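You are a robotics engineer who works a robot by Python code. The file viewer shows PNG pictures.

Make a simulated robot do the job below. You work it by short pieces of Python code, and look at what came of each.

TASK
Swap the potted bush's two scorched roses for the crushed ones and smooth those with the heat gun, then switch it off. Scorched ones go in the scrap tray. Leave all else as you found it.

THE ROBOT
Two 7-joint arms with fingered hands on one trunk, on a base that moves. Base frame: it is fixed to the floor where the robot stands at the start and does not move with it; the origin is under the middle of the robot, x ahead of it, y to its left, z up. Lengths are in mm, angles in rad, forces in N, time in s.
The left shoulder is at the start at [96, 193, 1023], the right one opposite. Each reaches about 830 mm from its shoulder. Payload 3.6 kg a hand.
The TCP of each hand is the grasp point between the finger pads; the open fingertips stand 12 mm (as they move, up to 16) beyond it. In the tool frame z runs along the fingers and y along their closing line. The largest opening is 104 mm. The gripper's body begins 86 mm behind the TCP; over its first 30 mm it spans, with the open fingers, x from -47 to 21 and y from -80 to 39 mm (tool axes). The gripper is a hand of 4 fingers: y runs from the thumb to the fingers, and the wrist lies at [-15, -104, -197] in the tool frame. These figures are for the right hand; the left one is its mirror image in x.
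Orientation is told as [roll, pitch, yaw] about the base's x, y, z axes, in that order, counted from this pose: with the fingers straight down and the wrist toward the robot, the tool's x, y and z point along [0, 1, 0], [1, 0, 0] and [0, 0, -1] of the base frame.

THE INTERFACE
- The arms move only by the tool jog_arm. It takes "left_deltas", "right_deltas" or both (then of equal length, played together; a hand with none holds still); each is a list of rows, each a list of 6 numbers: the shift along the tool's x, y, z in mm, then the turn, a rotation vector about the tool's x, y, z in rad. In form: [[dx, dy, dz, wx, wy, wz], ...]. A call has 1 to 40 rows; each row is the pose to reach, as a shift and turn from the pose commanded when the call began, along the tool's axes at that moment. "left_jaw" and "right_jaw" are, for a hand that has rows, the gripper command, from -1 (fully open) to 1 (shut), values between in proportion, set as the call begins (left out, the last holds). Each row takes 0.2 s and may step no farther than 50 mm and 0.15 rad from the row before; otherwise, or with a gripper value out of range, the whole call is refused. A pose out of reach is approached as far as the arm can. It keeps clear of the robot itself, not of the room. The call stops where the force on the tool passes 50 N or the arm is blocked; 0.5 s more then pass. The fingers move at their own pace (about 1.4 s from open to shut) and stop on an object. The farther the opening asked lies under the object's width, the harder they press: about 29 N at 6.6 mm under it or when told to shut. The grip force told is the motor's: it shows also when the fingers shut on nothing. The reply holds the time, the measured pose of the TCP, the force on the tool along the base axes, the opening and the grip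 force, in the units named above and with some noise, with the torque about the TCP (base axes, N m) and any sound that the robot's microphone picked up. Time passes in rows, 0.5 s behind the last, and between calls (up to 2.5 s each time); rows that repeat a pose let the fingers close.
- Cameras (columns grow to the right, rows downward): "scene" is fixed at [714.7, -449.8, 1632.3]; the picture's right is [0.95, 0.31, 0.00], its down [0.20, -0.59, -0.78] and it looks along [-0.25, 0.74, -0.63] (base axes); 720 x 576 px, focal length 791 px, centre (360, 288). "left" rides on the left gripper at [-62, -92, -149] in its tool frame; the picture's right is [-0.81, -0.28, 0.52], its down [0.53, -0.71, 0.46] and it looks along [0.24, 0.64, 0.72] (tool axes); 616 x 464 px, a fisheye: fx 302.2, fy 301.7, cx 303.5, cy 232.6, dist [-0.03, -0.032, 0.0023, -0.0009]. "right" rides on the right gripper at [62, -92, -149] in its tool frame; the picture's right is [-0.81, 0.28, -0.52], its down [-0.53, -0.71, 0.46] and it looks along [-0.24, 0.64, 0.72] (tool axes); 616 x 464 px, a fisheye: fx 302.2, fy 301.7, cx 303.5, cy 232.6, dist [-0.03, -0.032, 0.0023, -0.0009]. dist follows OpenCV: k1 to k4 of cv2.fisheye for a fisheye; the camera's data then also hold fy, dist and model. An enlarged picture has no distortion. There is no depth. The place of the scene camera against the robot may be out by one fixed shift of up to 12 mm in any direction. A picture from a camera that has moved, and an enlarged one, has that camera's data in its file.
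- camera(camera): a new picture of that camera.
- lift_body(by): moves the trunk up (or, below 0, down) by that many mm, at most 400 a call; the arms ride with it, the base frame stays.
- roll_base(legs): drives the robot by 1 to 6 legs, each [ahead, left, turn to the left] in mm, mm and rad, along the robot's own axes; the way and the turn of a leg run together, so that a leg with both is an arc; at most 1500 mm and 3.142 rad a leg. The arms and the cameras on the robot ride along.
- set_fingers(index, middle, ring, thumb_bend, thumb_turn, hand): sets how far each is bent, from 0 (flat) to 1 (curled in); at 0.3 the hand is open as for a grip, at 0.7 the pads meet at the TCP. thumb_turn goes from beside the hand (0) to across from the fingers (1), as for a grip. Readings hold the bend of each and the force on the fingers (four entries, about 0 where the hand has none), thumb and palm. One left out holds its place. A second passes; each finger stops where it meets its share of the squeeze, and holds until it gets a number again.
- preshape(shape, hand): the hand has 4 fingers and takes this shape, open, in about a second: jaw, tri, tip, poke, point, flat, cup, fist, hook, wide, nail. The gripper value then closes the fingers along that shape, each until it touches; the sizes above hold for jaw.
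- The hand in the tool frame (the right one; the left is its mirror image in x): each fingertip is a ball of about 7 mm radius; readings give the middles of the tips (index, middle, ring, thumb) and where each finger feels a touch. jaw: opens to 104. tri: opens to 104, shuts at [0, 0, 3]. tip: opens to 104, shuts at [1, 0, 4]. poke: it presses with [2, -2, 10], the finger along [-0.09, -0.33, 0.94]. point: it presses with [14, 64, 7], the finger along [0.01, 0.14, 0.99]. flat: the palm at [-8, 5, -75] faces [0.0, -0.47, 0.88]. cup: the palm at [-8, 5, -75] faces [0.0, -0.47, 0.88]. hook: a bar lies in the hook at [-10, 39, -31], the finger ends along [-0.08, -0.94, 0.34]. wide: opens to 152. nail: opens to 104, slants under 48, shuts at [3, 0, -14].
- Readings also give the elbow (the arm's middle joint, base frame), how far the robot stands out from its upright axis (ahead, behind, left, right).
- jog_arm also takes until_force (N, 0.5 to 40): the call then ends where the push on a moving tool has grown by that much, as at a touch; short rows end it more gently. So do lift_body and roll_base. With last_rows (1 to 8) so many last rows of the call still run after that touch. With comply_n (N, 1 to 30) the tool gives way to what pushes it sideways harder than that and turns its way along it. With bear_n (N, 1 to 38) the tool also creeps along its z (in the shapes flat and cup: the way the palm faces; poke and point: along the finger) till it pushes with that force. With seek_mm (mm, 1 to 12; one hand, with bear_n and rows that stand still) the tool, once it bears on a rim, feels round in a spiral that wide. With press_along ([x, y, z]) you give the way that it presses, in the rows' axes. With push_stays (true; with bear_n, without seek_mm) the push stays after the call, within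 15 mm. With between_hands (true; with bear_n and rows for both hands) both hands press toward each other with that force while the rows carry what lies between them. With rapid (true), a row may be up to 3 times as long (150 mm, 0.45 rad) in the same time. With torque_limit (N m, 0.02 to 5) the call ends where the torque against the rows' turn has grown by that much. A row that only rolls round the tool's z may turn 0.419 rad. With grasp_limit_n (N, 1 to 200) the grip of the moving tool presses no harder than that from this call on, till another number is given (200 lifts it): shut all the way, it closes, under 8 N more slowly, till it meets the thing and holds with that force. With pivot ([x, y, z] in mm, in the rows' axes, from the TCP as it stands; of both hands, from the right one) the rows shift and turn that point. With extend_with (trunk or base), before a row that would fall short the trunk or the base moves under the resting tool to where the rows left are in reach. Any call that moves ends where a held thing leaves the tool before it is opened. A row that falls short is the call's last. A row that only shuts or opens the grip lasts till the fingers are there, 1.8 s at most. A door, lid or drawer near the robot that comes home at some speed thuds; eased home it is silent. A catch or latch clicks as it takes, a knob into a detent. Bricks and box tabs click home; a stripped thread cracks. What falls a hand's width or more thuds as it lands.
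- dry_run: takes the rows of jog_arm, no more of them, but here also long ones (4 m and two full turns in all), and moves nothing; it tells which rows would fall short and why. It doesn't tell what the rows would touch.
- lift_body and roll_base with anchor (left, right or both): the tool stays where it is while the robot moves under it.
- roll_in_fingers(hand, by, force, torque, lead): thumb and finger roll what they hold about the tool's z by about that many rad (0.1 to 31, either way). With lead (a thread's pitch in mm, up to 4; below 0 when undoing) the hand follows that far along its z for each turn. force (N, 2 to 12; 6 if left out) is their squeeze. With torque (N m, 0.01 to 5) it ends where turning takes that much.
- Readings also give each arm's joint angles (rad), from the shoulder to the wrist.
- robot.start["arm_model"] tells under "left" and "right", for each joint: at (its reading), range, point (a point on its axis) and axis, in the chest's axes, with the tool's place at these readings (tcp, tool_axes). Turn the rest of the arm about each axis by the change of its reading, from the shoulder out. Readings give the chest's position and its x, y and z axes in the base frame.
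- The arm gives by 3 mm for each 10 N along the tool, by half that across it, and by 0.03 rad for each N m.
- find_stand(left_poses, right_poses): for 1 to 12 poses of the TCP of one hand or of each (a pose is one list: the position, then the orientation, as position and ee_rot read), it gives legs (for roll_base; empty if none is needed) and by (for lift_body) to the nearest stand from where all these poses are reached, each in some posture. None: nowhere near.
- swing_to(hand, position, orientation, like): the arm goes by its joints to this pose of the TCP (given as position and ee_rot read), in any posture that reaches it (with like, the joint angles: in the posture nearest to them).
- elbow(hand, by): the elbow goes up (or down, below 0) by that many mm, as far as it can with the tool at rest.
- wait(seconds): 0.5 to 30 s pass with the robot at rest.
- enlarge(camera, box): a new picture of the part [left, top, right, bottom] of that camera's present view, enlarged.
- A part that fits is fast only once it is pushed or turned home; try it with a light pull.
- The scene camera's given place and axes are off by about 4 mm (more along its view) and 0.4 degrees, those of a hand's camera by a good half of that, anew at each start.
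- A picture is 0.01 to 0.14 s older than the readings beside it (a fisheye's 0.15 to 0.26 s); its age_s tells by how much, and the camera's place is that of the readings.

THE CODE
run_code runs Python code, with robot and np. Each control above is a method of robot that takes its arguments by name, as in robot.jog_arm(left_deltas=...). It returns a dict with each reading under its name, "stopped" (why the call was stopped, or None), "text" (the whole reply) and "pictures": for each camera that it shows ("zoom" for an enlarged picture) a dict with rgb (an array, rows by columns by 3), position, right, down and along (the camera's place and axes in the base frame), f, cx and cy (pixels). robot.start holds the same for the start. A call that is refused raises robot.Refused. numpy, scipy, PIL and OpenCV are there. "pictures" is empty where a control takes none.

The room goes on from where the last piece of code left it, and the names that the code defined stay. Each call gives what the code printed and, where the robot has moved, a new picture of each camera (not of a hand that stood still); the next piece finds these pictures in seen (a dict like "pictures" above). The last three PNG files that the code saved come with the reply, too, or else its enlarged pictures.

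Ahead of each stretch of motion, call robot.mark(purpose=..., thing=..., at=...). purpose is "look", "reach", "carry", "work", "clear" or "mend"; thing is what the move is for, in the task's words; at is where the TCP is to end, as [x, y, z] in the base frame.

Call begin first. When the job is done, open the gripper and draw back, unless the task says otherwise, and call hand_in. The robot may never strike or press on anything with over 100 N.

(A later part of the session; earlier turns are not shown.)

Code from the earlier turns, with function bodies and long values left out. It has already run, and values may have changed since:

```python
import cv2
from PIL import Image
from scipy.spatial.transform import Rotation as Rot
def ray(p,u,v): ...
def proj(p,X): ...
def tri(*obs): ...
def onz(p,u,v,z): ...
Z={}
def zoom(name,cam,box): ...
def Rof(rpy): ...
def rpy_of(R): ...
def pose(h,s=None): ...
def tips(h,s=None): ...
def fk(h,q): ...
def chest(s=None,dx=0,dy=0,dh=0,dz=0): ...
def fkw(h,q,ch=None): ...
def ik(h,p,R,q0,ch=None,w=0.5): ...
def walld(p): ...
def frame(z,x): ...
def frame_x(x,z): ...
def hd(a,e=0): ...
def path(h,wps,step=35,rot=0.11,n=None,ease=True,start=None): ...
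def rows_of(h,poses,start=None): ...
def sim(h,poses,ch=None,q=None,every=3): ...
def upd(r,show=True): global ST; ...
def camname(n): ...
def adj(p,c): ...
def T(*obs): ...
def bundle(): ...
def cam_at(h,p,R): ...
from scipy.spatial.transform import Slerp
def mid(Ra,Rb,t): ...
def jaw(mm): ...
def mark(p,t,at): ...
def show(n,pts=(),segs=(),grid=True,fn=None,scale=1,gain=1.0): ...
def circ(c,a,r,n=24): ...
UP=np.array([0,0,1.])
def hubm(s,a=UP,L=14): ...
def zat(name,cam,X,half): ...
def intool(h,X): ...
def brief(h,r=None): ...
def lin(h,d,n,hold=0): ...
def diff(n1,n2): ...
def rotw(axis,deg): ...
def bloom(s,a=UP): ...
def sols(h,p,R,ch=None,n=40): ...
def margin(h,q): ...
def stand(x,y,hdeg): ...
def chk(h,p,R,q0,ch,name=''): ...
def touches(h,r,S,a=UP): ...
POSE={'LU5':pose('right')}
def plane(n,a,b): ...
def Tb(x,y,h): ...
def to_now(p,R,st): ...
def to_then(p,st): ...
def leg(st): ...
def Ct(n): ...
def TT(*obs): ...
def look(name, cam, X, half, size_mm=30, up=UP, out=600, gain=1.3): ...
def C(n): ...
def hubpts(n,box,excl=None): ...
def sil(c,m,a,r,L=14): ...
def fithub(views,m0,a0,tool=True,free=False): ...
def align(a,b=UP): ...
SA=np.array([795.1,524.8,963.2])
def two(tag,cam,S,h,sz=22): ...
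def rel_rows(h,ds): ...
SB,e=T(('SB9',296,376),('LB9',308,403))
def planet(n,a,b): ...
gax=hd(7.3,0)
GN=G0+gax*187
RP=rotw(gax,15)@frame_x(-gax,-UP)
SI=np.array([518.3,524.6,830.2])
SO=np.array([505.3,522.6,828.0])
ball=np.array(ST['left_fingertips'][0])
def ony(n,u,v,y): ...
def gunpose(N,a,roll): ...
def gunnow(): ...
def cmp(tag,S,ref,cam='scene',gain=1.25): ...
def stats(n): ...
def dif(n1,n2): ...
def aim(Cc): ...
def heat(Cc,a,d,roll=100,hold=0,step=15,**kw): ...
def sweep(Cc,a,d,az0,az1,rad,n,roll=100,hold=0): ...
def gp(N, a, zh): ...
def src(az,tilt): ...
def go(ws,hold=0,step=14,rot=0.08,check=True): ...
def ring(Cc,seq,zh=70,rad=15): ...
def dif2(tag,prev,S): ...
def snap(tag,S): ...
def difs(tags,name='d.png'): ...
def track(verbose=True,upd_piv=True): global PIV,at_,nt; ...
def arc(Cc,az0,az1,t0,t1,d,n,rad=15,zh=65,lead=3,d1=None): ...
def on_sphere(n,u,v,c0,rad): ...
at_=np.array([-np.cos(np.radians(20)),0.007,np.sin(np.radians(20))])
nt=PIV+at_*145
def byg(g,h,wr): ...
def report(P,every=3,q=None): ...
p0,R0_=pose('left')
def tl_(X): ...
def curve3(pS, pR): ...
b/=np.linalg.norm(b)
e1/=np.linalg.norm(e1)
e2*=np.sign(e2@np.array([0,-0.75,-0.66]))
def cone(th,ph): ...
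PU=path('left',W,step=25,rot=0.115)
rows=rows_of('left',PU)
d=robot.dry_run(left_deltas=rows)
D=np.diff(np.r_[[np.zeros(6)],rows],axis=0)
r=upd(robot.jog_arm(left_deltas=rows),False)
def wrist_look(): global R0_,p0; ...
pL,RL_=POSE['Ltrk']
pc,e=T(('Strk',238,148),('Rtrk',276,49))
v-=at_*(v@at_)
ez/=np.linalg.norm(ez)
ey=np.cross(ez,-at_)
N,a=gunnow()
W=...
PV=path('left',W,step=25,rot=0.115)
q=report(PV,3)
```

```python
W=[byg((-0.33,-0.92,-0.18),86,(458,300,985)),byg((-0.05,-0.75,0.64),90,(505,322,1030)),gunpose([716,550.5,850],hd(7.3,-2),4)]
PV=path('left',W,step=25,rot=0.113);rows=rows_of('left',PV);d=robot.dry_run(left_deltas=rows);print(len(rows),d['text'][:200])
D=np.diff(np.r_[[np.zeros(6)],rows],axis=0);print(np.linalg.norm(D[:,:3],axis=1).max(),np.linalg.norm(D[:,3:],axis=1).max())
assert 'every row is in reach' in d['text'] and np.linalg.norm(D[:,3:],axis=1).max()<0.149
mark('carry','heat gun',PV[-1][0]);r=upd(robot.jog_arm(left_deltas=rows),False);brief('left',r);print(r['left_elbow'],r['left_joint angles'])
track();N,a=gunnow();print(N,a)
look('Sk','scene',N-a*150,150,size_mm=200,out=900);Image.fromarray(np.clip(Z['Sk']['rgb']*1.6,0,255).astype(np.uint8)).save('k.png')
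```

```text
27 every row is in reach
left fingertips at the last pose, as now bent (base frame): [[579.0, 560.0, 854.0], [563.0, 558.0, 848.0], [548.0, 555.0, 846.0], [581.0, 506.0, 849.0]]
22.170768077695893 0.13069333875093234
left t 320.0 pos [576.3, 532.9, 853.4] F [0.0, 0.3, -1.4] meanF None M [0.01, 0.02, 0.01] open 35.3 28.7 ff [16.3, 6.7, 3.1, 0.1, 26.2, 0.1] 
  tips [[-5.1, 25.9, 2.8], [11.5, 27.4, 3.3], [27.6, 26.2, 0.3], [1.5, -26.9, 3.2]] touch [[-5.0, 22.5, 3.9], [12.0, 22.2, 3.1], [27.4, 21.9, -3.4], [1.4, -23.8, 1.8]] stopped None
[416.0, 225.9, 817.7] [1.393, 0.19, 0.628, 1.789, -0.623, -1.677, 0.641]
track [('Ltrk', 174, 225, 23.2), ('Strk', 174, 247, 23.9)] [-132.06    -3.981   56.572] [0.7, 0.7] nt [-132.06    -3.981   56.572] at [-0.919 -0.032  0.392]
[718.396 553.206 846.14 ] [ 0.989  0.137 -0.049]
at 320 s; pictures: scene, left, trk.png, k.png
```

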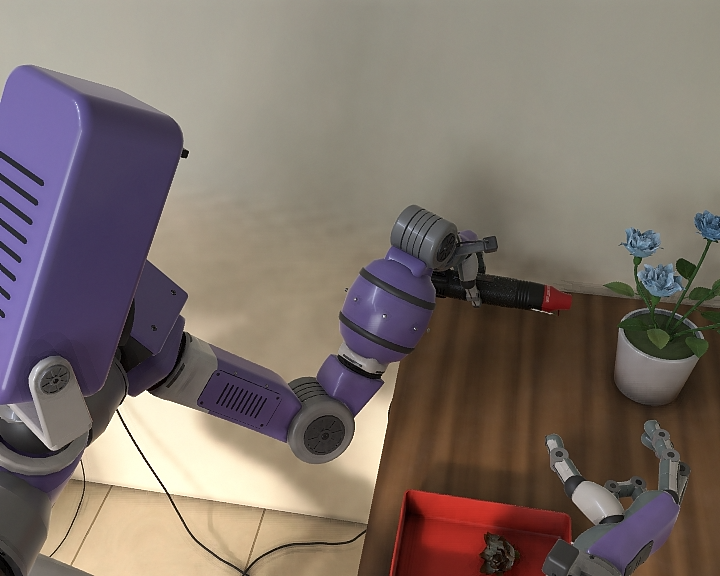

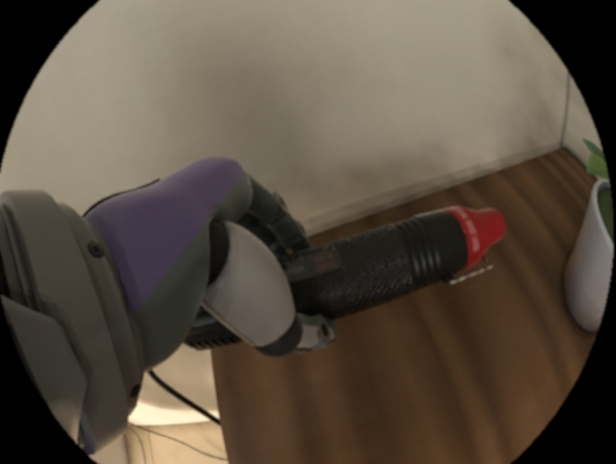

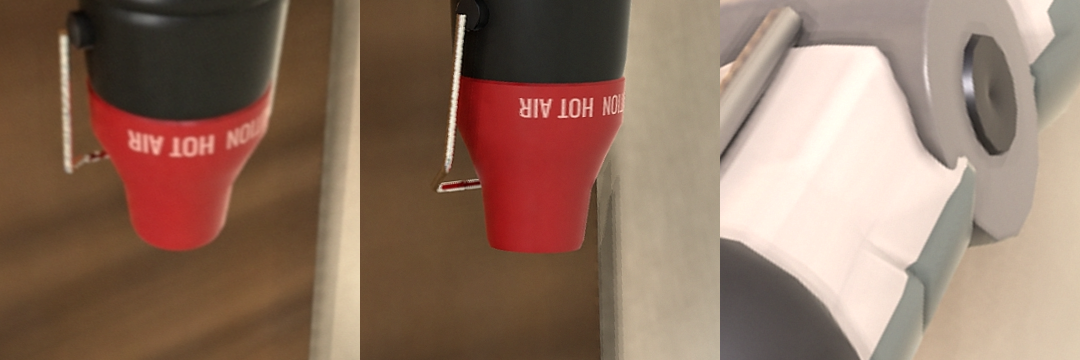

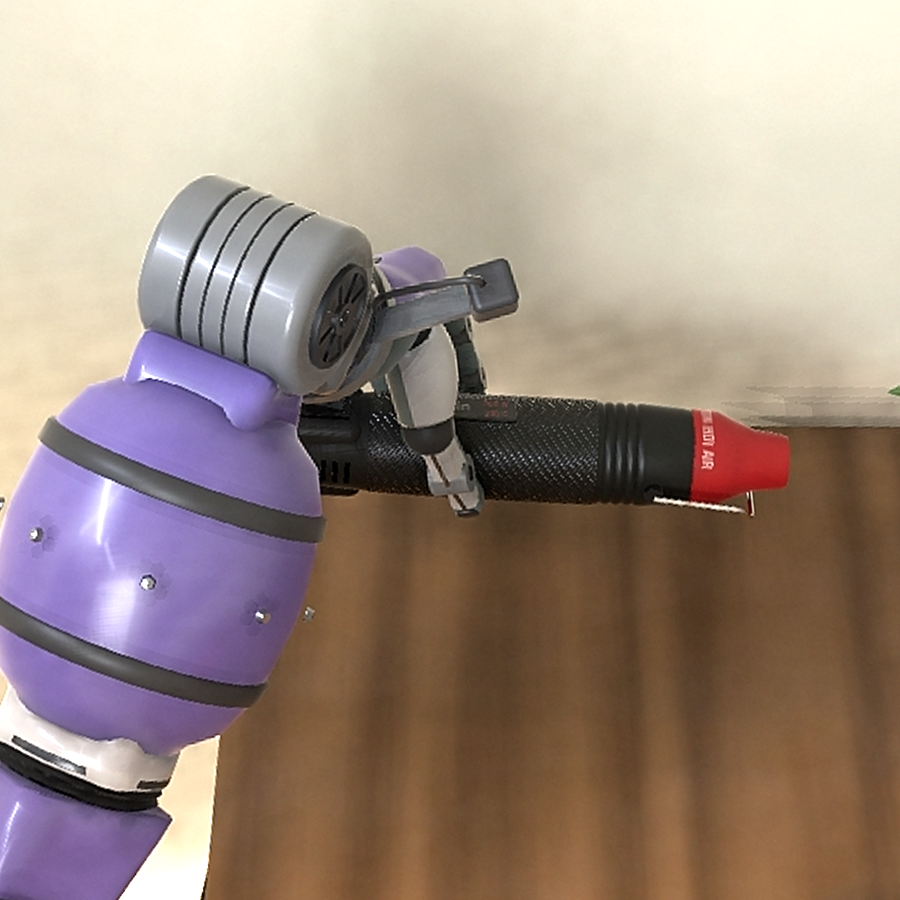

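```python
wA=gunpose(GN+UP*8,gax,-1);wB=gunpose(GN-UP*5,gax,-1)
P=path('left',[wA],n=5)+[(wA[0]+(wB[0]-wA[0])*s,wB[1]) for s in np.linspace(0.2,1,5)]
rows=rows_of('left',P);d=robot.dry_run(left_deltas=rows);print(d['text'][:200]);assert 'every row is in reach' in d['text']
mark('carry','heat gun',gunpose(GN,gax,-1)[0]);r=upd(robot.jog_arm(left_deltas=rows,until_force=4),False);brief('left',r);print(r['left_elbow'],r.get('heard'))
track();N,a=gunnow();print(N,a,GN)
look('Sk','scene',N-a*110,90,size_mm=140,out=900);Image.fromarray(np.clip(Z['Sk']['rgb']*1.6,0,255).astype(np.uint8)).save('k.png')
```

```text
every row is in reach
left fingertips at the last pose, as now bent (base frame): [[580.0, 559.0, 797.0], [565.0, 558.0, 790.0], [549.0, 554.0, 787.0], [583.0, 506.0, 797.0]]
left t 323.1 pos [579.5, 533.3, 799.9] F [0.5, -0.2, -0.4] meanF None M [0.07, -0.06, -0.04] open 34.9 29.4 ff [16.9, 5.9, 4.6, 0.0, 25.1, 0.0] 
  tips [[-7.9, 27.3, 3.4], [11.5, 27.4, 3.3], [28.1, 24.7, 0.0], [-0.2, -27.5, 3.1]] touch [[-8.3, 23.3, 2.5], [11.8, 22.6, 1.4], [28.0, 22.0, 0.1], [-1.6, -22.1, 2.2]] stopped None
[385.3, 236.5, 795.8] None
track [('Ltrk', 171, 240, 24.8), ('Strk', 182, 239, 23.9), ('Rtrk', 96, 173, 3.0)] [-132.8     -9.148   51.926] [0.1, 0.1] nt [-132.8     -9.148   51.926] at [-0.929 -0.067  0.363]
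[721.688 546.685 804.3  ] [0.995 0.091 0.031] [720.784 551.761 803.3  ]
at 323 s; pictures: scene, left, trk.png, k.png
```

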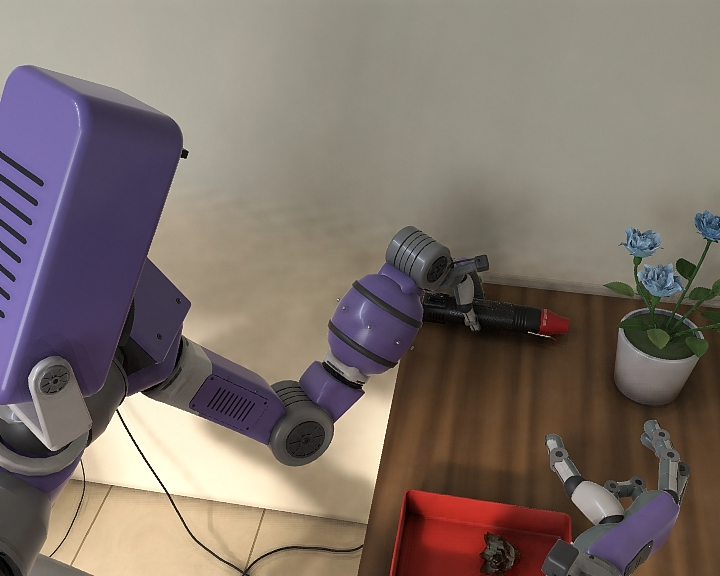

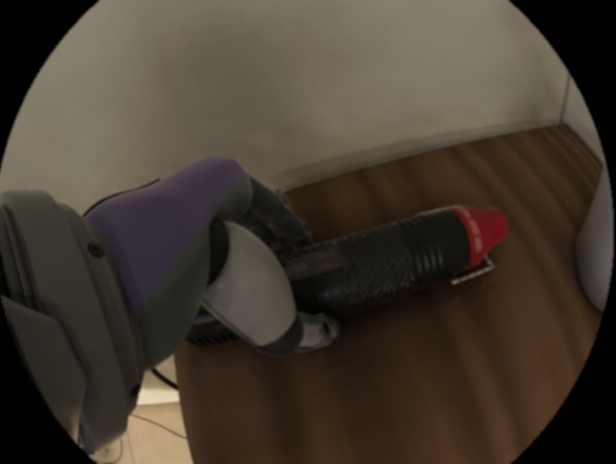

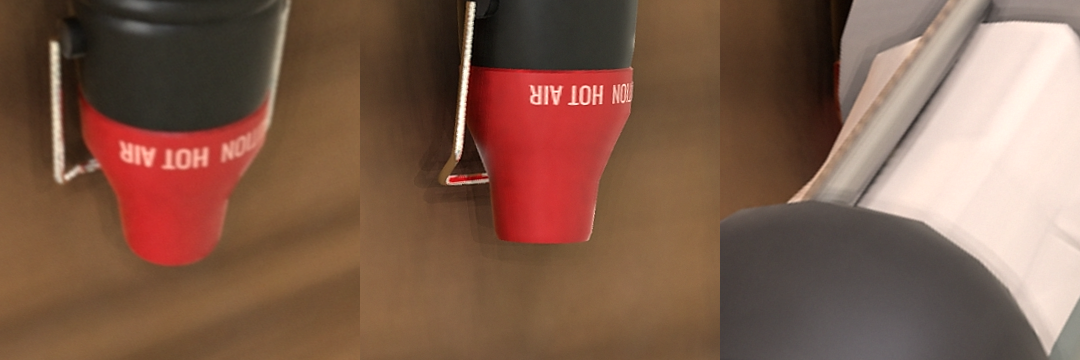

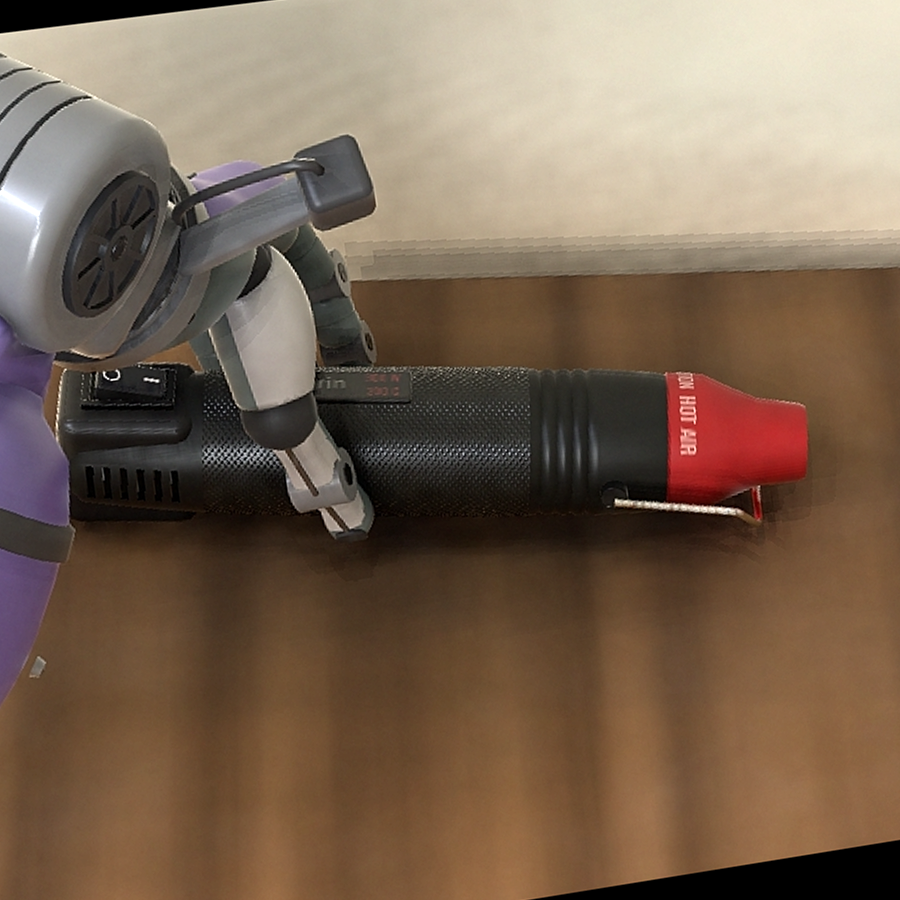

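```python
print(onz(C('Sk'),112,377,831),onz(C('Sk'),152,380,828),SO,SI,ball)
p0,R0_=pose('left');SOn=onz(C('Sk'),112,377,831)
wP=(np.array([SOn[0],SOn[1],831+34.])-RP@ball,RP)
P=[(p0,R0_),(p0+UP*1,R0_)]+path('left',[(p0+UP*52-gax*4,R0_),wP],step=17,rot=0.075,start=(p0+UP*1,R0_))
q=sim('left',P,every=4);rows=rows_of('left',P);d=robot.dry_run(left_deltas=rows);print(len(rows),d['text'][:200]);assert 'every row is in reach' in d['text']
for p_,R_ in P: print(np.round(p_),np.round((p_+R_@np.array([27,38,0.]))[2]),np.round((p_+R_@np.array([0,-38,2.]))[2]))
```

```text
[509.288 525.59  831.   ] [521.002 528.973 828.   ] [505.3 522.6 828. ] [518.3 524.6 830.2] [-2.8  0.1  2.7]
0 e0.0 [ 1.26  0.23  0.65  1.75 -0.43 -1.65  0.78] elb [382. 235. 793.] wr [505. 420. 978.] wall [384. 217.]
4 e0.0 [ 1.34  0.28  0.61  1.77 -0.45 -1.75  0.74] elb [396. 250. 813.] wr [ 503.  420. 1022.] wall [371. 217.]
8 e0.0 [ 1.33  0.34  0.46  1.8  -0.59 -1.86  0.66] elb [389. 265. 817.] wr [ 519.  396. 1040.] wall [355. 243.]
12 e0.0 [ 1.22  0.4   0.38  1.9  -0.69 -1.93  0.55] elb [361. 276. 803.] wr [ 511.  372. 1031.] wall [340. 265.]
13 every row is in reach
left fingertips at the last pose, as now bent (base frame): [[511.0, 552.0, 871.0], [491.0, 550.0, 870.0], [475.0, 545.0, 873.0], [509.0, 499.0, 857.0]]
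[580. 533. 800.] 788.0 799.0
[580. 533. 801.] 789.0 800.0
[579. 533. 814.] 803.0 814.0
[579. 533. 829.] 818.0 828.0
[577. 533. 844.] 832.0 843.0
[575. 533. 852.] 841.0 851.0
[571. 532. 857.] 849.0 854.0
[562. 531. 861.] 857.0 856.0
[552. 530. 864.] 863.0 857.0
[539. 528. 866.] 869.0 857.0
[528. 527. 867.] 872.0 857.0
[517. 526. 867.] 875.0 857.0
[507. 524. 868.] 877.0 856.0
at 323 s; pictures: scene
```

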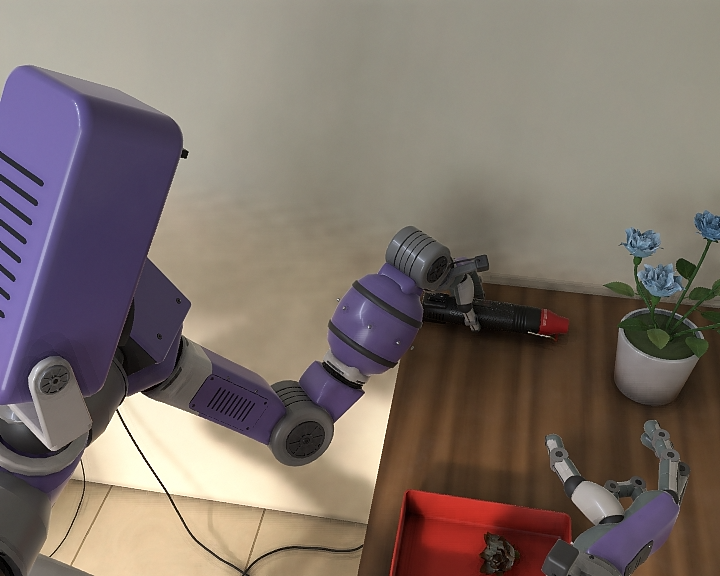

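```python
RP2=rotw(gax,17)@frame_x(-gax,-UP)@align(np.array([-np.cos(np.radians(10)),0,np.sin(np.radians(10))]),np.array([-1.,0,0]));print(RP2[:,2],RP2@np.array([0.09,-0.33,0.94]))
wP=(np.array([SOn[0]-1,SOn[1],831+34.])-RP2@ball,RP2)
P=[(p0,R0_),(p0+UP*1,R0_)]+path('left',[(p0+UP*52-gax*4,R0_),wP],step=17,rot=0.075,start=(p0+UP*1,R0_))
q=sim('left',P,every=20);rows=rows_of('left',P);d=robot.dry_run(left_deltas=rows);assert 'every row is in reach' in d['text']
mark('reach','heat gun switch',wP[0]);r=upd(robot.jog_arm(left_deltas=rows,left_jaw=jaw(66)),False);brief('left',r);print(r.get('heard'))
if r['stopped'] is None:
    r=upd(robot.preshape(shape='poke',hand='left'),False);brief('left',r)
look('Ssw3','scene',SOn,45,size_mm=50,out=600);look('Lsw3','left',SOn,75,size_mm=50,out=600);look('Rsw3','right',SOn,26,size_mm=50,out=600)
Image.fromarray(np.clip(np.hstack([Z[k]['rgb'] for k in ('Ssw3','Lsw3','Rsw3')])*2.0,0,255).astype(np.uint8)).save('k.png')
```

```text
[ 0.136  0.308 -0.942] [ 0.079 -0.031 -0.997]
0 e0.0 [ 1.26  0.23  0.65  1.75 -0.43 -1.65  0.78] elb [382. 235. 793.] wr [505. 420. 978.] wall [384. 217.]
11 e0.0 [ 1.14  0.35  0.48  2.03 -0.61 -1.82  0.6 ] elb [347. 259. 783.] wr [ 476.  364. 1020.] wall [355. 269.]
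left t 327.3 pos [504.9, 524.7, 866.9] F [0.2, -0.1, 0.1] meanF None M [-0.01, -0.02, -0.01] open 67.4 0.0 ff [0.1, 0.0, 0.1, 0.1, 0.1, 0.1] 
  tips [[-6.1, 40.2, 3.8], [10.2, 40.2, 3.6], [26.6, 41.3, 0.5], [0.3, -41.6, 3.3]] touch None stopped None
None
left t 328.9 pos [504.9, 524.5, 867.1] F [0.4, -0.9, -0.3] meanF None M [-0.01, 0.01, -0.02] open 0.2 0.0 ff [0.0, 0.1, 0.0, 0.0, 0.0, 0.0] 
  tips [[-2.1, 2.7, 3.4], [9.1, -4.2, -42.3], [25.2, -7.3, -53.2], [-11.0, 0.0, -38.2]] touch None stopped None
at 329 s; pictures: scene, left, k.png
```

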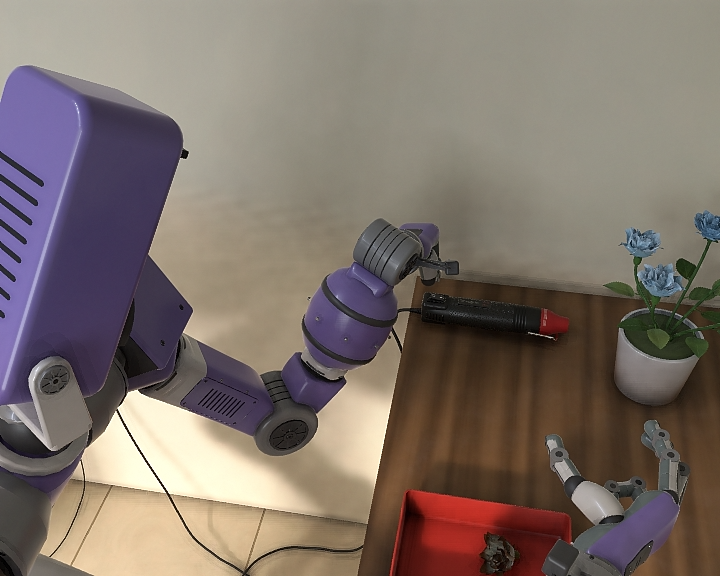

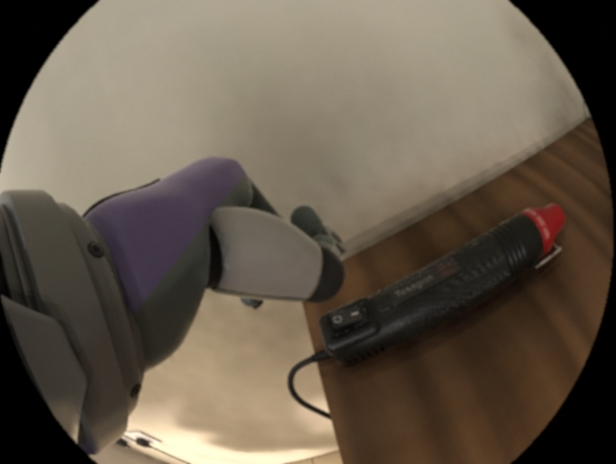

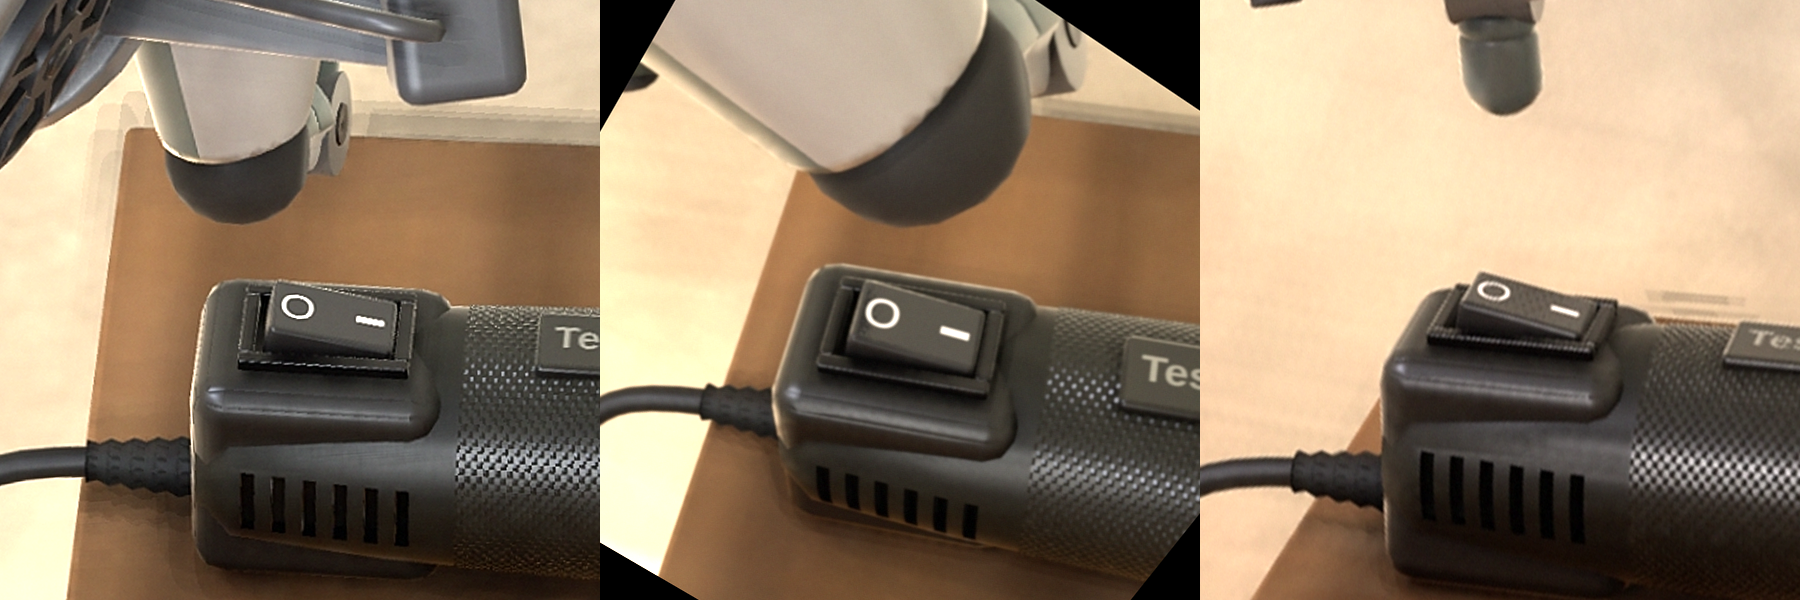

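```python
O,e=T(('Ssw3',297,307),('Lsw3',282,315),('Rsw3',293,291));I_,e2_=T(('Ssw3',370,321),('Lsw3',355,333),('Rsw3',365,312));print(O,e,I_,e2_)
p0,R0_=pose('left');bl=p0+R0_@np.array([-2.4,1.6,3.1]);print('ball',bl,[np.round(proj(Z[k],bl)) for k in ('Ssw3','Lsw3','Rsw3')])
look('SfA','scene',SA+UP*30,32,size_mm=40);look('SfB','scene',SB+UP*30,32,size_mm=40)
Image.fromarray(np.clip(np.vstack([np.hstack([Z['SAref']['rgb'],Z['SfA']['rgb']]),np.hstack([Z['SBref']['rgb'],Z['SfB']['rgb']])])*1.2,0,255).astype(np.uint8)).save('f.png')
```

```text
[509.999 518.21  835.584] [0.3, 1.2, 0.9] [521.63  521.014 832.384] [0.5, 1.3, 0.9]
ball [507.491 527.14  865.04 ] [array([291., 131.]), array([292., 139.]), array([293., 104.])]
at 329 s; pictures: f.png
```

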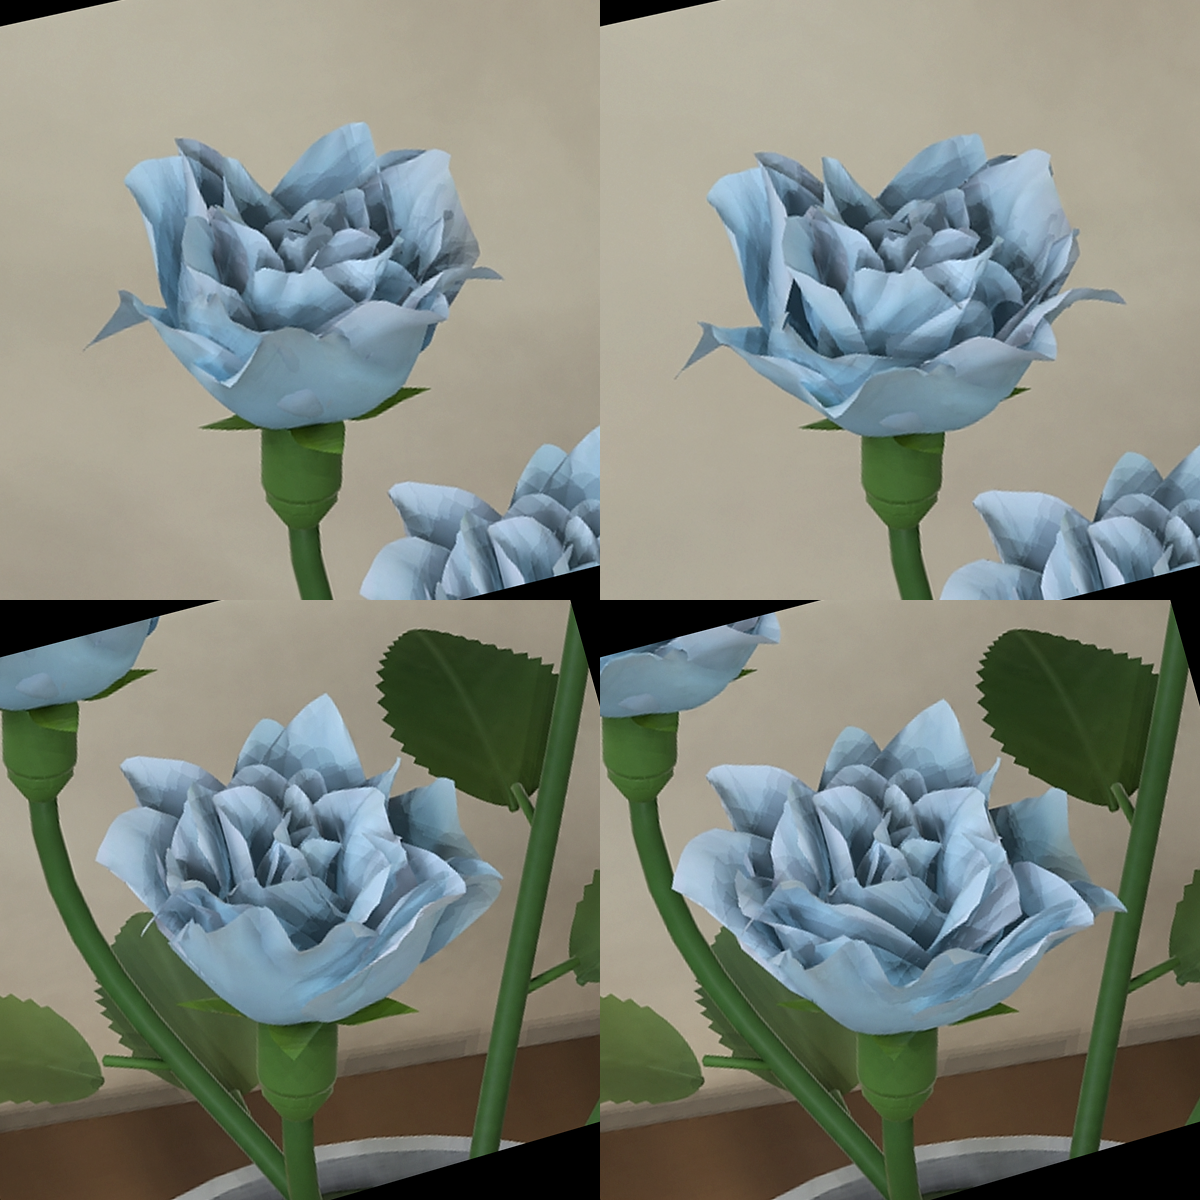

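```python
O,e=T(('Ssw3',297,307),('Lsw3',282,315),('Rsw3',284,317));print(O,e,onz(C('Ssw3'),297,307,831),onz(C('Lsw3'),282,315,831))
tgt=np.array([O[0]-0.5,np.clip(O[1],521,525),831.]);print(tgt)
d0=tgt+UP*7-bl;print(d0)
# over the O, down to the touch, then straight up again
ds=[np.array([d0[0],d0[1],0])*min(1,s*2.2)+UP*d0[2]*s for s in (0.25,0.5,0.72,0.88,1.0)]+[d0-UP*k for k in (2.5,5,7.5)]
rows=[[float(x) for x in np.r_[R0_.T@d_,0,0,0]] for d_ in ds+[ds[-1]+UP*14,ds[-1]+UP*36]]
mark('work','heat gun switch',p0+d0-UP*3);r=upd(robot.jog_arm(left_deltas=rows,until_force=8,last_rows=2),False);brief('left',r);print(r.get('heard'));print(r['text'][:400])
look('Ssw4','scene',SOn,45,size_mm=50,out=600);look('Lsw4','left',SOn,75,size_mm=50,out=600);look('Rsw4','right',SOn,26,size_mm=50,out=600)
Image.fromarray(np.clip(np.hstack([Z[k]['rgb'] for k in ('Ssw4','Lsw4','Rsw4')])*2.0,0,255).astype(np.uint8)).save('k.png')
```

```text
[507.839 523.427 829.441] [1.8, 1.0, 1.0] [509.171 523.673 831.   ] [507.531 521.54  831.   ]
[507.339 523.427 831.   ]
[ -0.152  -3.713 -27.04 ]
left t 332.2 pos [504.9, 520.4, 858.2] F [-0.6, 0.5, -0.2] meanF None M [-0.03, 0.01, 0.02] open 0.2 0.1 ff [0.1, 0.0, 0.1, 0.0, 0.0, 0.1] 
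  tips [[-1.9, 0.0, 3.5], [7.8, -4.3, -47.0], [25.3, -7.6, -54.2], [-5.9, -2.5, -40.9]] touch None stopped None
  >> a touch in row 9; it went on from row 10
  >> heard: click
click
time_s: 332.2
left_position: [504.9, 520.4, 858.2]
left_ee_rot: [-0.173, -0.291, 1.698]
left_force: [-0.6, 0.5, -0.2]
left_moment: [-0.03, 0.01, 0.02]
left_opening: 0.2
left_grasp_force: 0.1
left_shape: poke
left_bend: [0.71, 0.93, 0.95, 1.0, 1.0]
left_finger forces: [0.1, 0.0, 0.1, 0.0, 0.0, 0.1]
left_fingertips: [[-1.9, 0.0, 3.5], [7.8, -4.3, -47.0], [25.3, -7.6, -54.2], [-5.9, -2.5, -40.9]]
lef
at 332 s; pictures: scene, left, k.png
```

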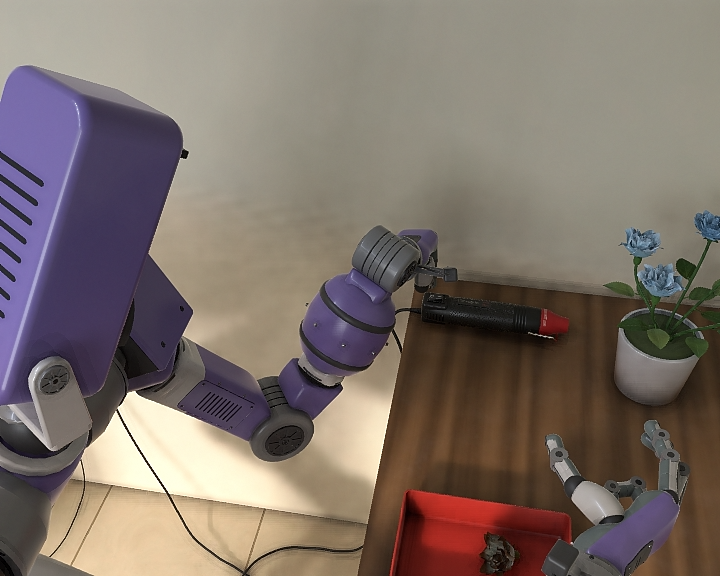

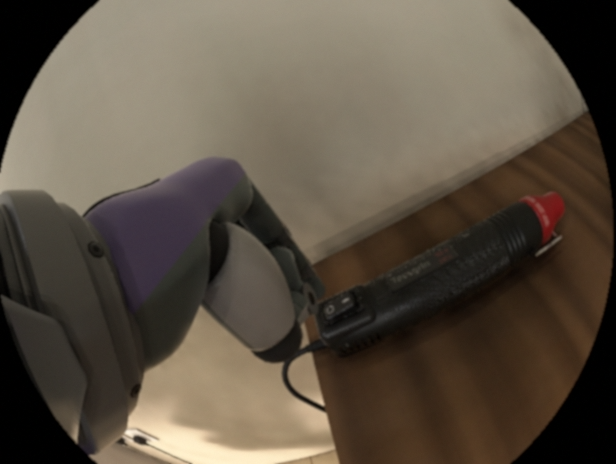

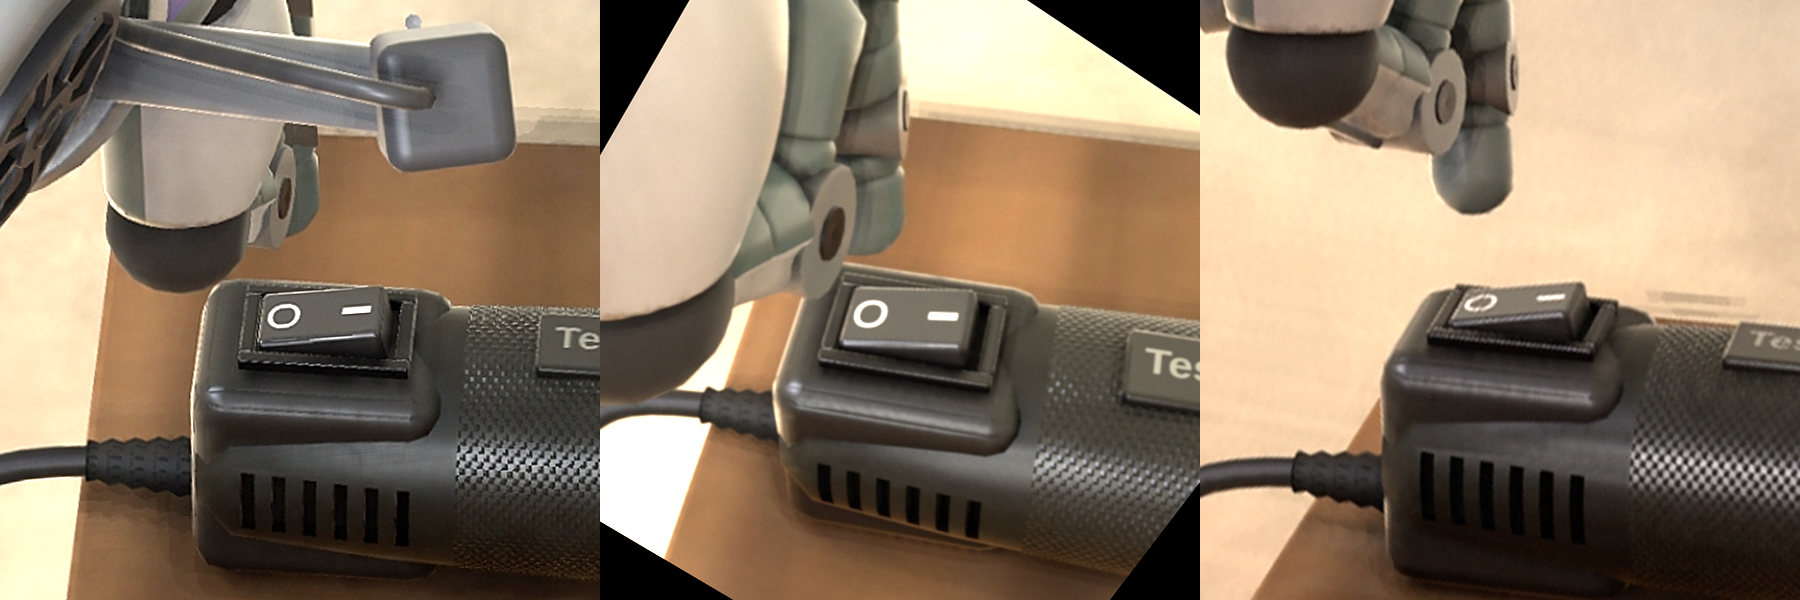

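```python
p0,R0_=pose('left');Rend=rotw(gax,38)@frame_x(-gax,-UP)@align(np.array([-np.cos(np.radians(28)),0,np.sin(np.radians(28))]),np.array([-1.,0,0]))
P=path('left',[(p0+UP*50+np.array([0,-5,0]),mid(R0_,Rend,0.3) if False else Slerp([0,1],Rot.from_matrix([R0_,Rend]))(0.3).as_matrix()),(np.array([490,480,1010.]),Rend)],step=22,rot=0.08)
q=sim('left',P,every=3);rows=rows_of('left',P);d=robot.dry_run(left_deltas=rows);print(len(rows),d['text'][:200])
assert 'every row is in reach' in d['text']
mark('clear','heat gun',P[-1][0]);r=upd(robot.jog_arm(left_deltas=rows,left_jaw=-1),False);brief('left',r);print(r['left_shape'],r.get('heard'))
if r['left_opening']<50:
    r=upd(robot.preshape(shape='jaw',hand='left'),False);brief('left',r)
```

```text
0 e0.0 [ 1.14  0.31  0.49  2.07 -0.63 -1.79  0.57] elb [350. 250. 779.] wr [ 471.  355. 1020.] wall [365. 277.]
3 e0.0 [ 1.16  0.34  0.45  2.22 -0.61 -1.76  0.54] elb [353. 258. 786.] wr [ 447.  326. 1051.] wall [356. 302.]
6 e0.0 [ 1.18  0.37  0.42  2.38 -0.59 -1.74  0.5 ] elb [355. 266. 792.] wr [ 416.  291. 1073.] wall [349. 332.]
7 e0.0 [ 1.19  0.38  0.41  2.42 -0.58 -1.74  0.49] elb [356. 268. 793.] wr [ 409.  283. 1077.] wall [347. 340.]
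8 every row is in reach
left fingertips at the last pose, as now bent (base frame): [[493.0, 481.0, 1009.0], [464.0, 450.0, 1037.0], [446.0, 445.0, 1034.0], [479.0, 451.0, 1039.0]]
left t 334.3 pos [488.8, 480.1, 1009.2] F [-0.8, -0.3, 0.3] meanF None M [-0.01, -0.01, 0.02] open 0.2 0.2 ff [0.0, 0.0, 0.1, 0.0, 0.0, 0.0] 
  tips [[-1.9, 1.3, 3.5], [7.8, -4.3, -47.0], [25.3, -7.6, -54.2], [-5.9, -2.5, -40.9]] touch None stopped None
poke None
left t 335.2 pos [488.6, 479.9, 1009.2] F [0.6, -0.1, 0.4] meanF None M [0.0, -0.01, 0.04] open 95.1 0.1 ff [0.0, 0.0, 0.1, 0.0, 0.0, 0.1] 
  tips [[-5.9, 57.0, 2.9], [11.0, 51.8, 4.5], [27.2, 54.2, 1.8], [-0.4, -57.0, 1.7]] touch None stopped None
at 335 s; pictures: scene, left
```

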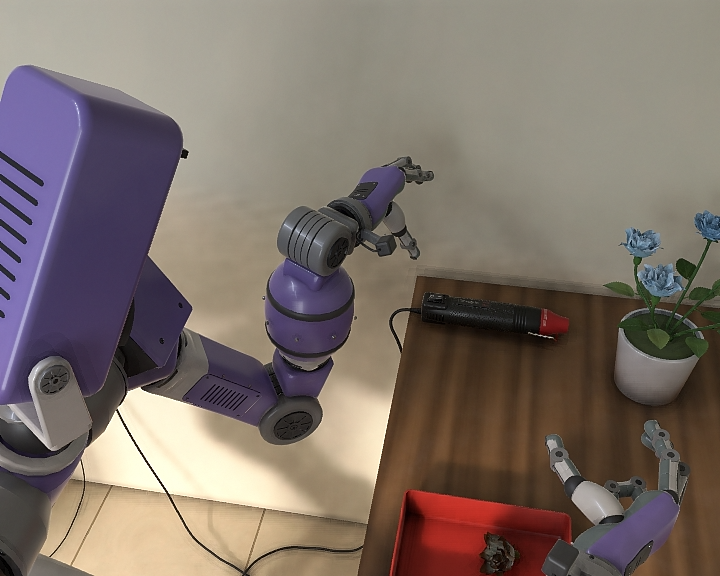

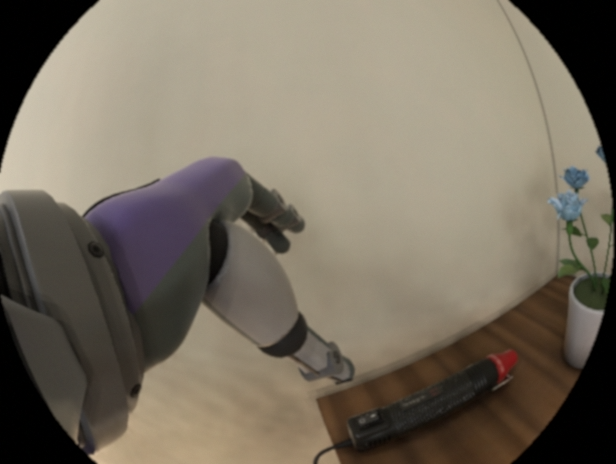

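```python
pr_,Rr_=pose('right');Rb=frame_x([-0.05,0.70,0.71],[-0.07,0.71,-0.70])
P=path('right',[(np.array([545,-10,985.]),Rb)],step=25,rot=0.09);q=sim('right',P,every=4)
rows=rows_of('right',P);d=robot.dry_run(right_deltas=rows);print(len(rows),d['text'][:300]);print(P[-1][0]+Rb@np.array([62,-92,-149.]))
assert 'every row is in reach' in d['text']
mark('clear','potted bush',P[-1][0]);r=upd(robot.jog_arm(right_deltas=rows,right_jaw=-1),False);brief('right',r);print(r.get('heard'))
look('Rsh','right',np.array([520,400,500.]),150,size_mm=420,out=800);look('Rtr','right',np.array([665,50,790.]),120,size_mm=150,out=800)
Image.fromarray(np.clip(np.hstack([Z['Rsh']['rgb'],Z['Rtr']['rgb']])*1.4,0,255).astype(np.uint8)).save('k.png')
```

```text
0 e0.0 [ 1.89  0.47 -1.03  1.43 -1.16  0.5  -2.31] elb [ 561. -336.  947.] wr [ 737. -122. 1032.] wall [973. 785.]
4 e0.0 [ 2.06  0.75 -1.23  1.93 -1.82  0.53 -1.5 ] elb [ 539. -415.  995.] wr [ 638. -152. 1067.] wall [1048.  801.]
8 e0.0 [ 2.18  0.87 -1.22  2.38 -2.07  1.01 -1.12] elb [ 520. -448. 1028.] wr [ 516. -168. 1102.] wall [1078.  801.]
11 e8.3 [ 2.51  0.88 -1.43  2.51 -1.97  1.12 -0.97] elb [ 508. -450. 1093.] wr [ 465. -166. 1121.] wall [1079.  791.]
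12 right hand would fall short: row 12 (row 12: joint 4 at its end (1 is at the shoulder); short by 14.0 mm and 0.035 rad; the last pose is in reach with the trunk moved by -50.0 mm; with extend_with the robot looks for a place from which the rows are in reach)
right fingertips at the last pose, as now
[ 460.644  -79.813 1135.064]
Traceback (most recent call last):
  File "code151", line 4, in <module>
    assert 'every row is in reach' in d['text']
           ^^^^^^^^^^^^^^^^^^^^^^^^^^^^^^^^^^^^
AssertionError
at 335 s; pictures: scene
```

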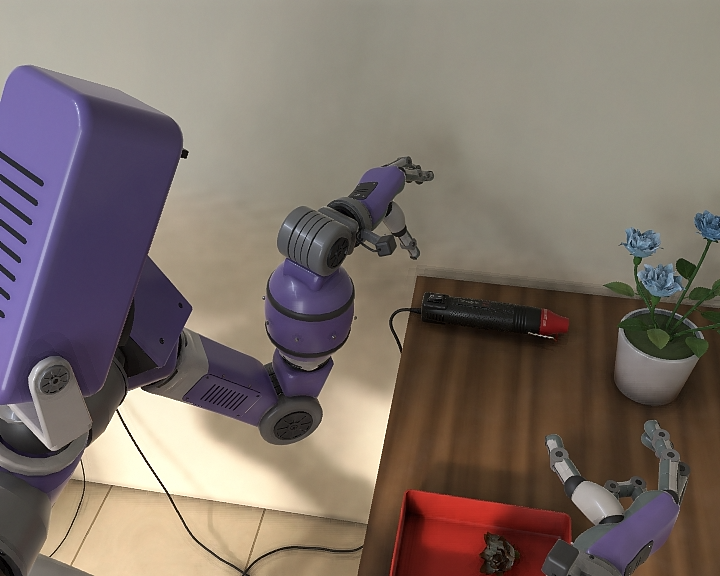

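```python
P=path('right',[(np.array([555,85,990.]),Rb)],step=25,rot=0.09);q=sim('right',P,every=20)
rows=rows_of('right',P);d=robot.dry_run(right_deltas=rows);print(len(rows),d['text'][:300])
assert 'every row is in reach' in d['text']
mark('clear','potted bush',P[-1][0]);r=upd(robot.jog_arm(right_deltas=rows,right_jaw=-1),False);brief('right',r);print(r.get('heard'))
look('Rsh','right',np.array([520,400,500.]),150,size_mm=380,out=800);look('Rtr','right',np.array([665,50,790.]),120,size_mm=150,out=800)
Image.fromarray(np.clip(np.hstack([Z['Rsh']['rgb'],Z['Rtr']['rgb']])*1.4,0,255).astype(np.uint8)).save('k.png')
```

```text
0 e0.0 [ 1.9   0.46 -1.04  1.43 -1.18  0.49 -2.29] elb [ 563. -333.  949.] wr [ 736. -116. 1033.] wall [970. 779.]
10 e0.0 [ 2.32  0.49 -1.29  2.33 -2.17  1.37 -0.89] elb [ 568. -338. 1062.] wr [ 465.  -74. 1119.] wall [976. 701.]
11 every row is in reach
right fingertips at the last pose, as now bent (base frame): [[602.0, 97.0, 993.0], [602.0, 85.0, 981.0], [554.0, 27.0, 1011.0], [507.0, 82.0, 988.0]]
right t 338.0 pos [555.2, 83.4, 990.1] F [0.0, 0.4, 0.1] meanF None M [-0.01, 0.04, 0.0] open 98.9 0.1 ff [0.1, 0.0, 0.0, 0.0, 0.1, 0.0] 
  tips [[9.5, 57.4, 3.4], [-9.6, 59.4, 4.0], [-25.4, -6.1, -55.1], [-0.4, -59.0, 2.2]] touch None stopped None
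None
at 338 s; pictures: scene, right, k.png
```

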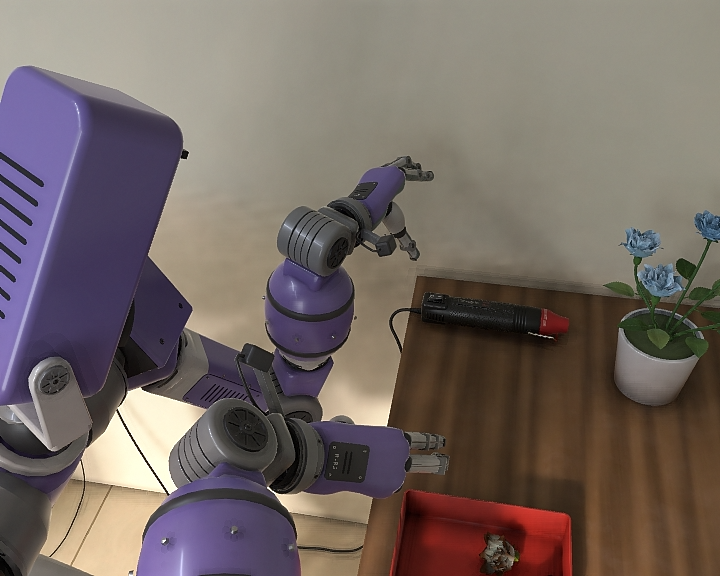

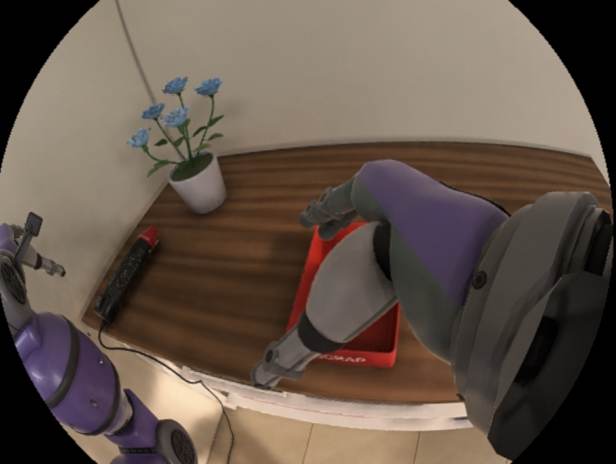

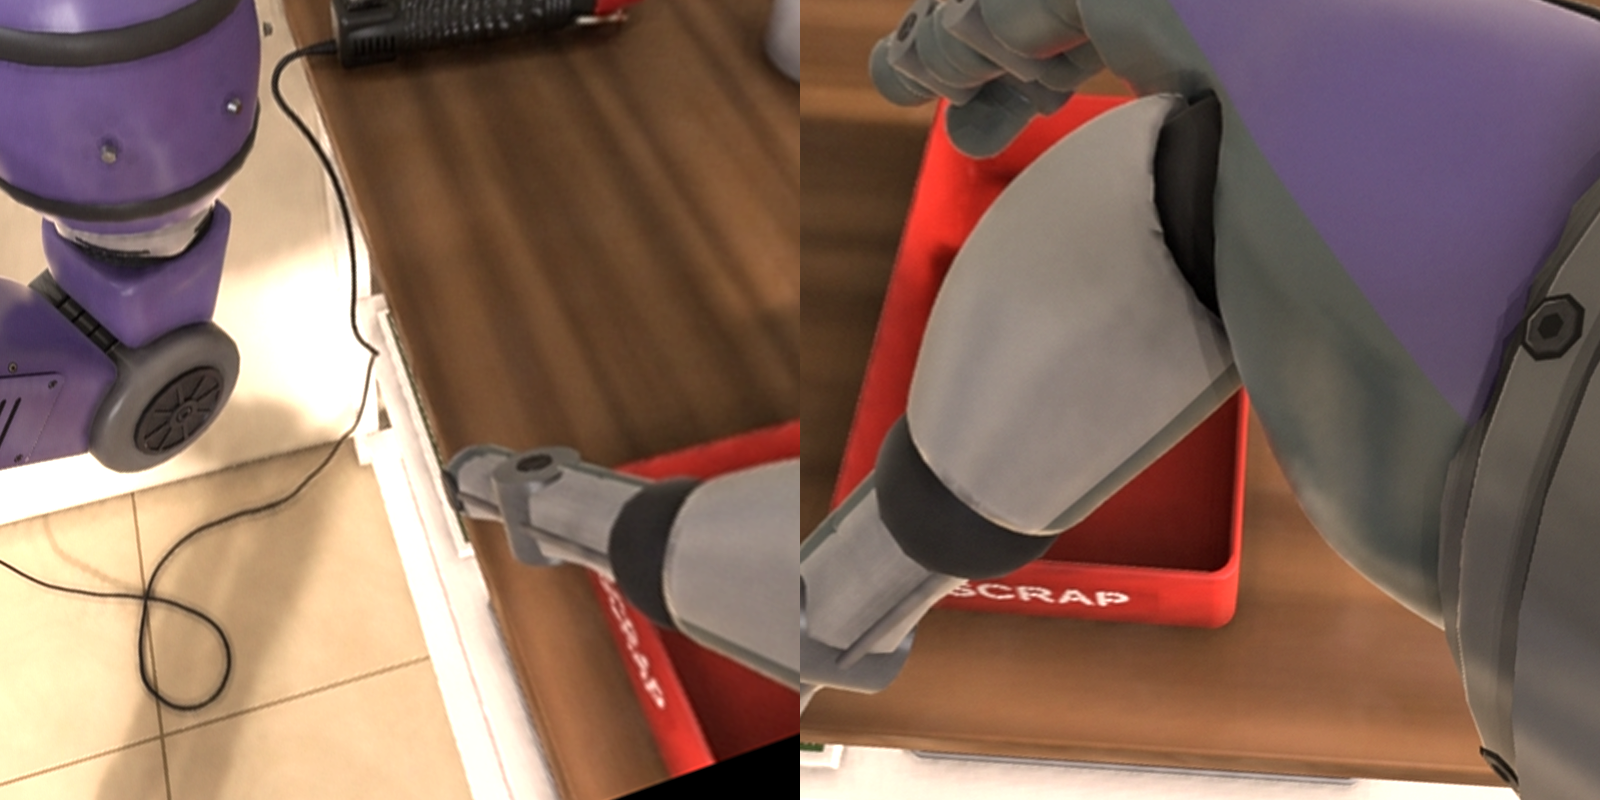

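```python
z1=robot.enlarge(camera='scene',box=[400,476,580,576])['pictures']['zoom']['rgb']
look('Rbush','right',np.array([855,480,960.]),75,size_mm=150,out=700);look('Sfin','scene',SOn,40,size_mm=40,out=700)
z1=cv2.resize(z1,(int(z1.shape[1]*700/z1.shape[0]),700))
Image.fromarray(np.clip(np.hstack([Z['Rbush']['rgb']*1.4,Z['Sfin']['rgb']*1.9]),0,255).astype(np.uint8)).save('f.png');Image.fromarray(np.clip(z1*1.4,0,255).astype(np.uint8)).save('t.png')
```

```text
at 338 s; pictures: f.png, t.png
```

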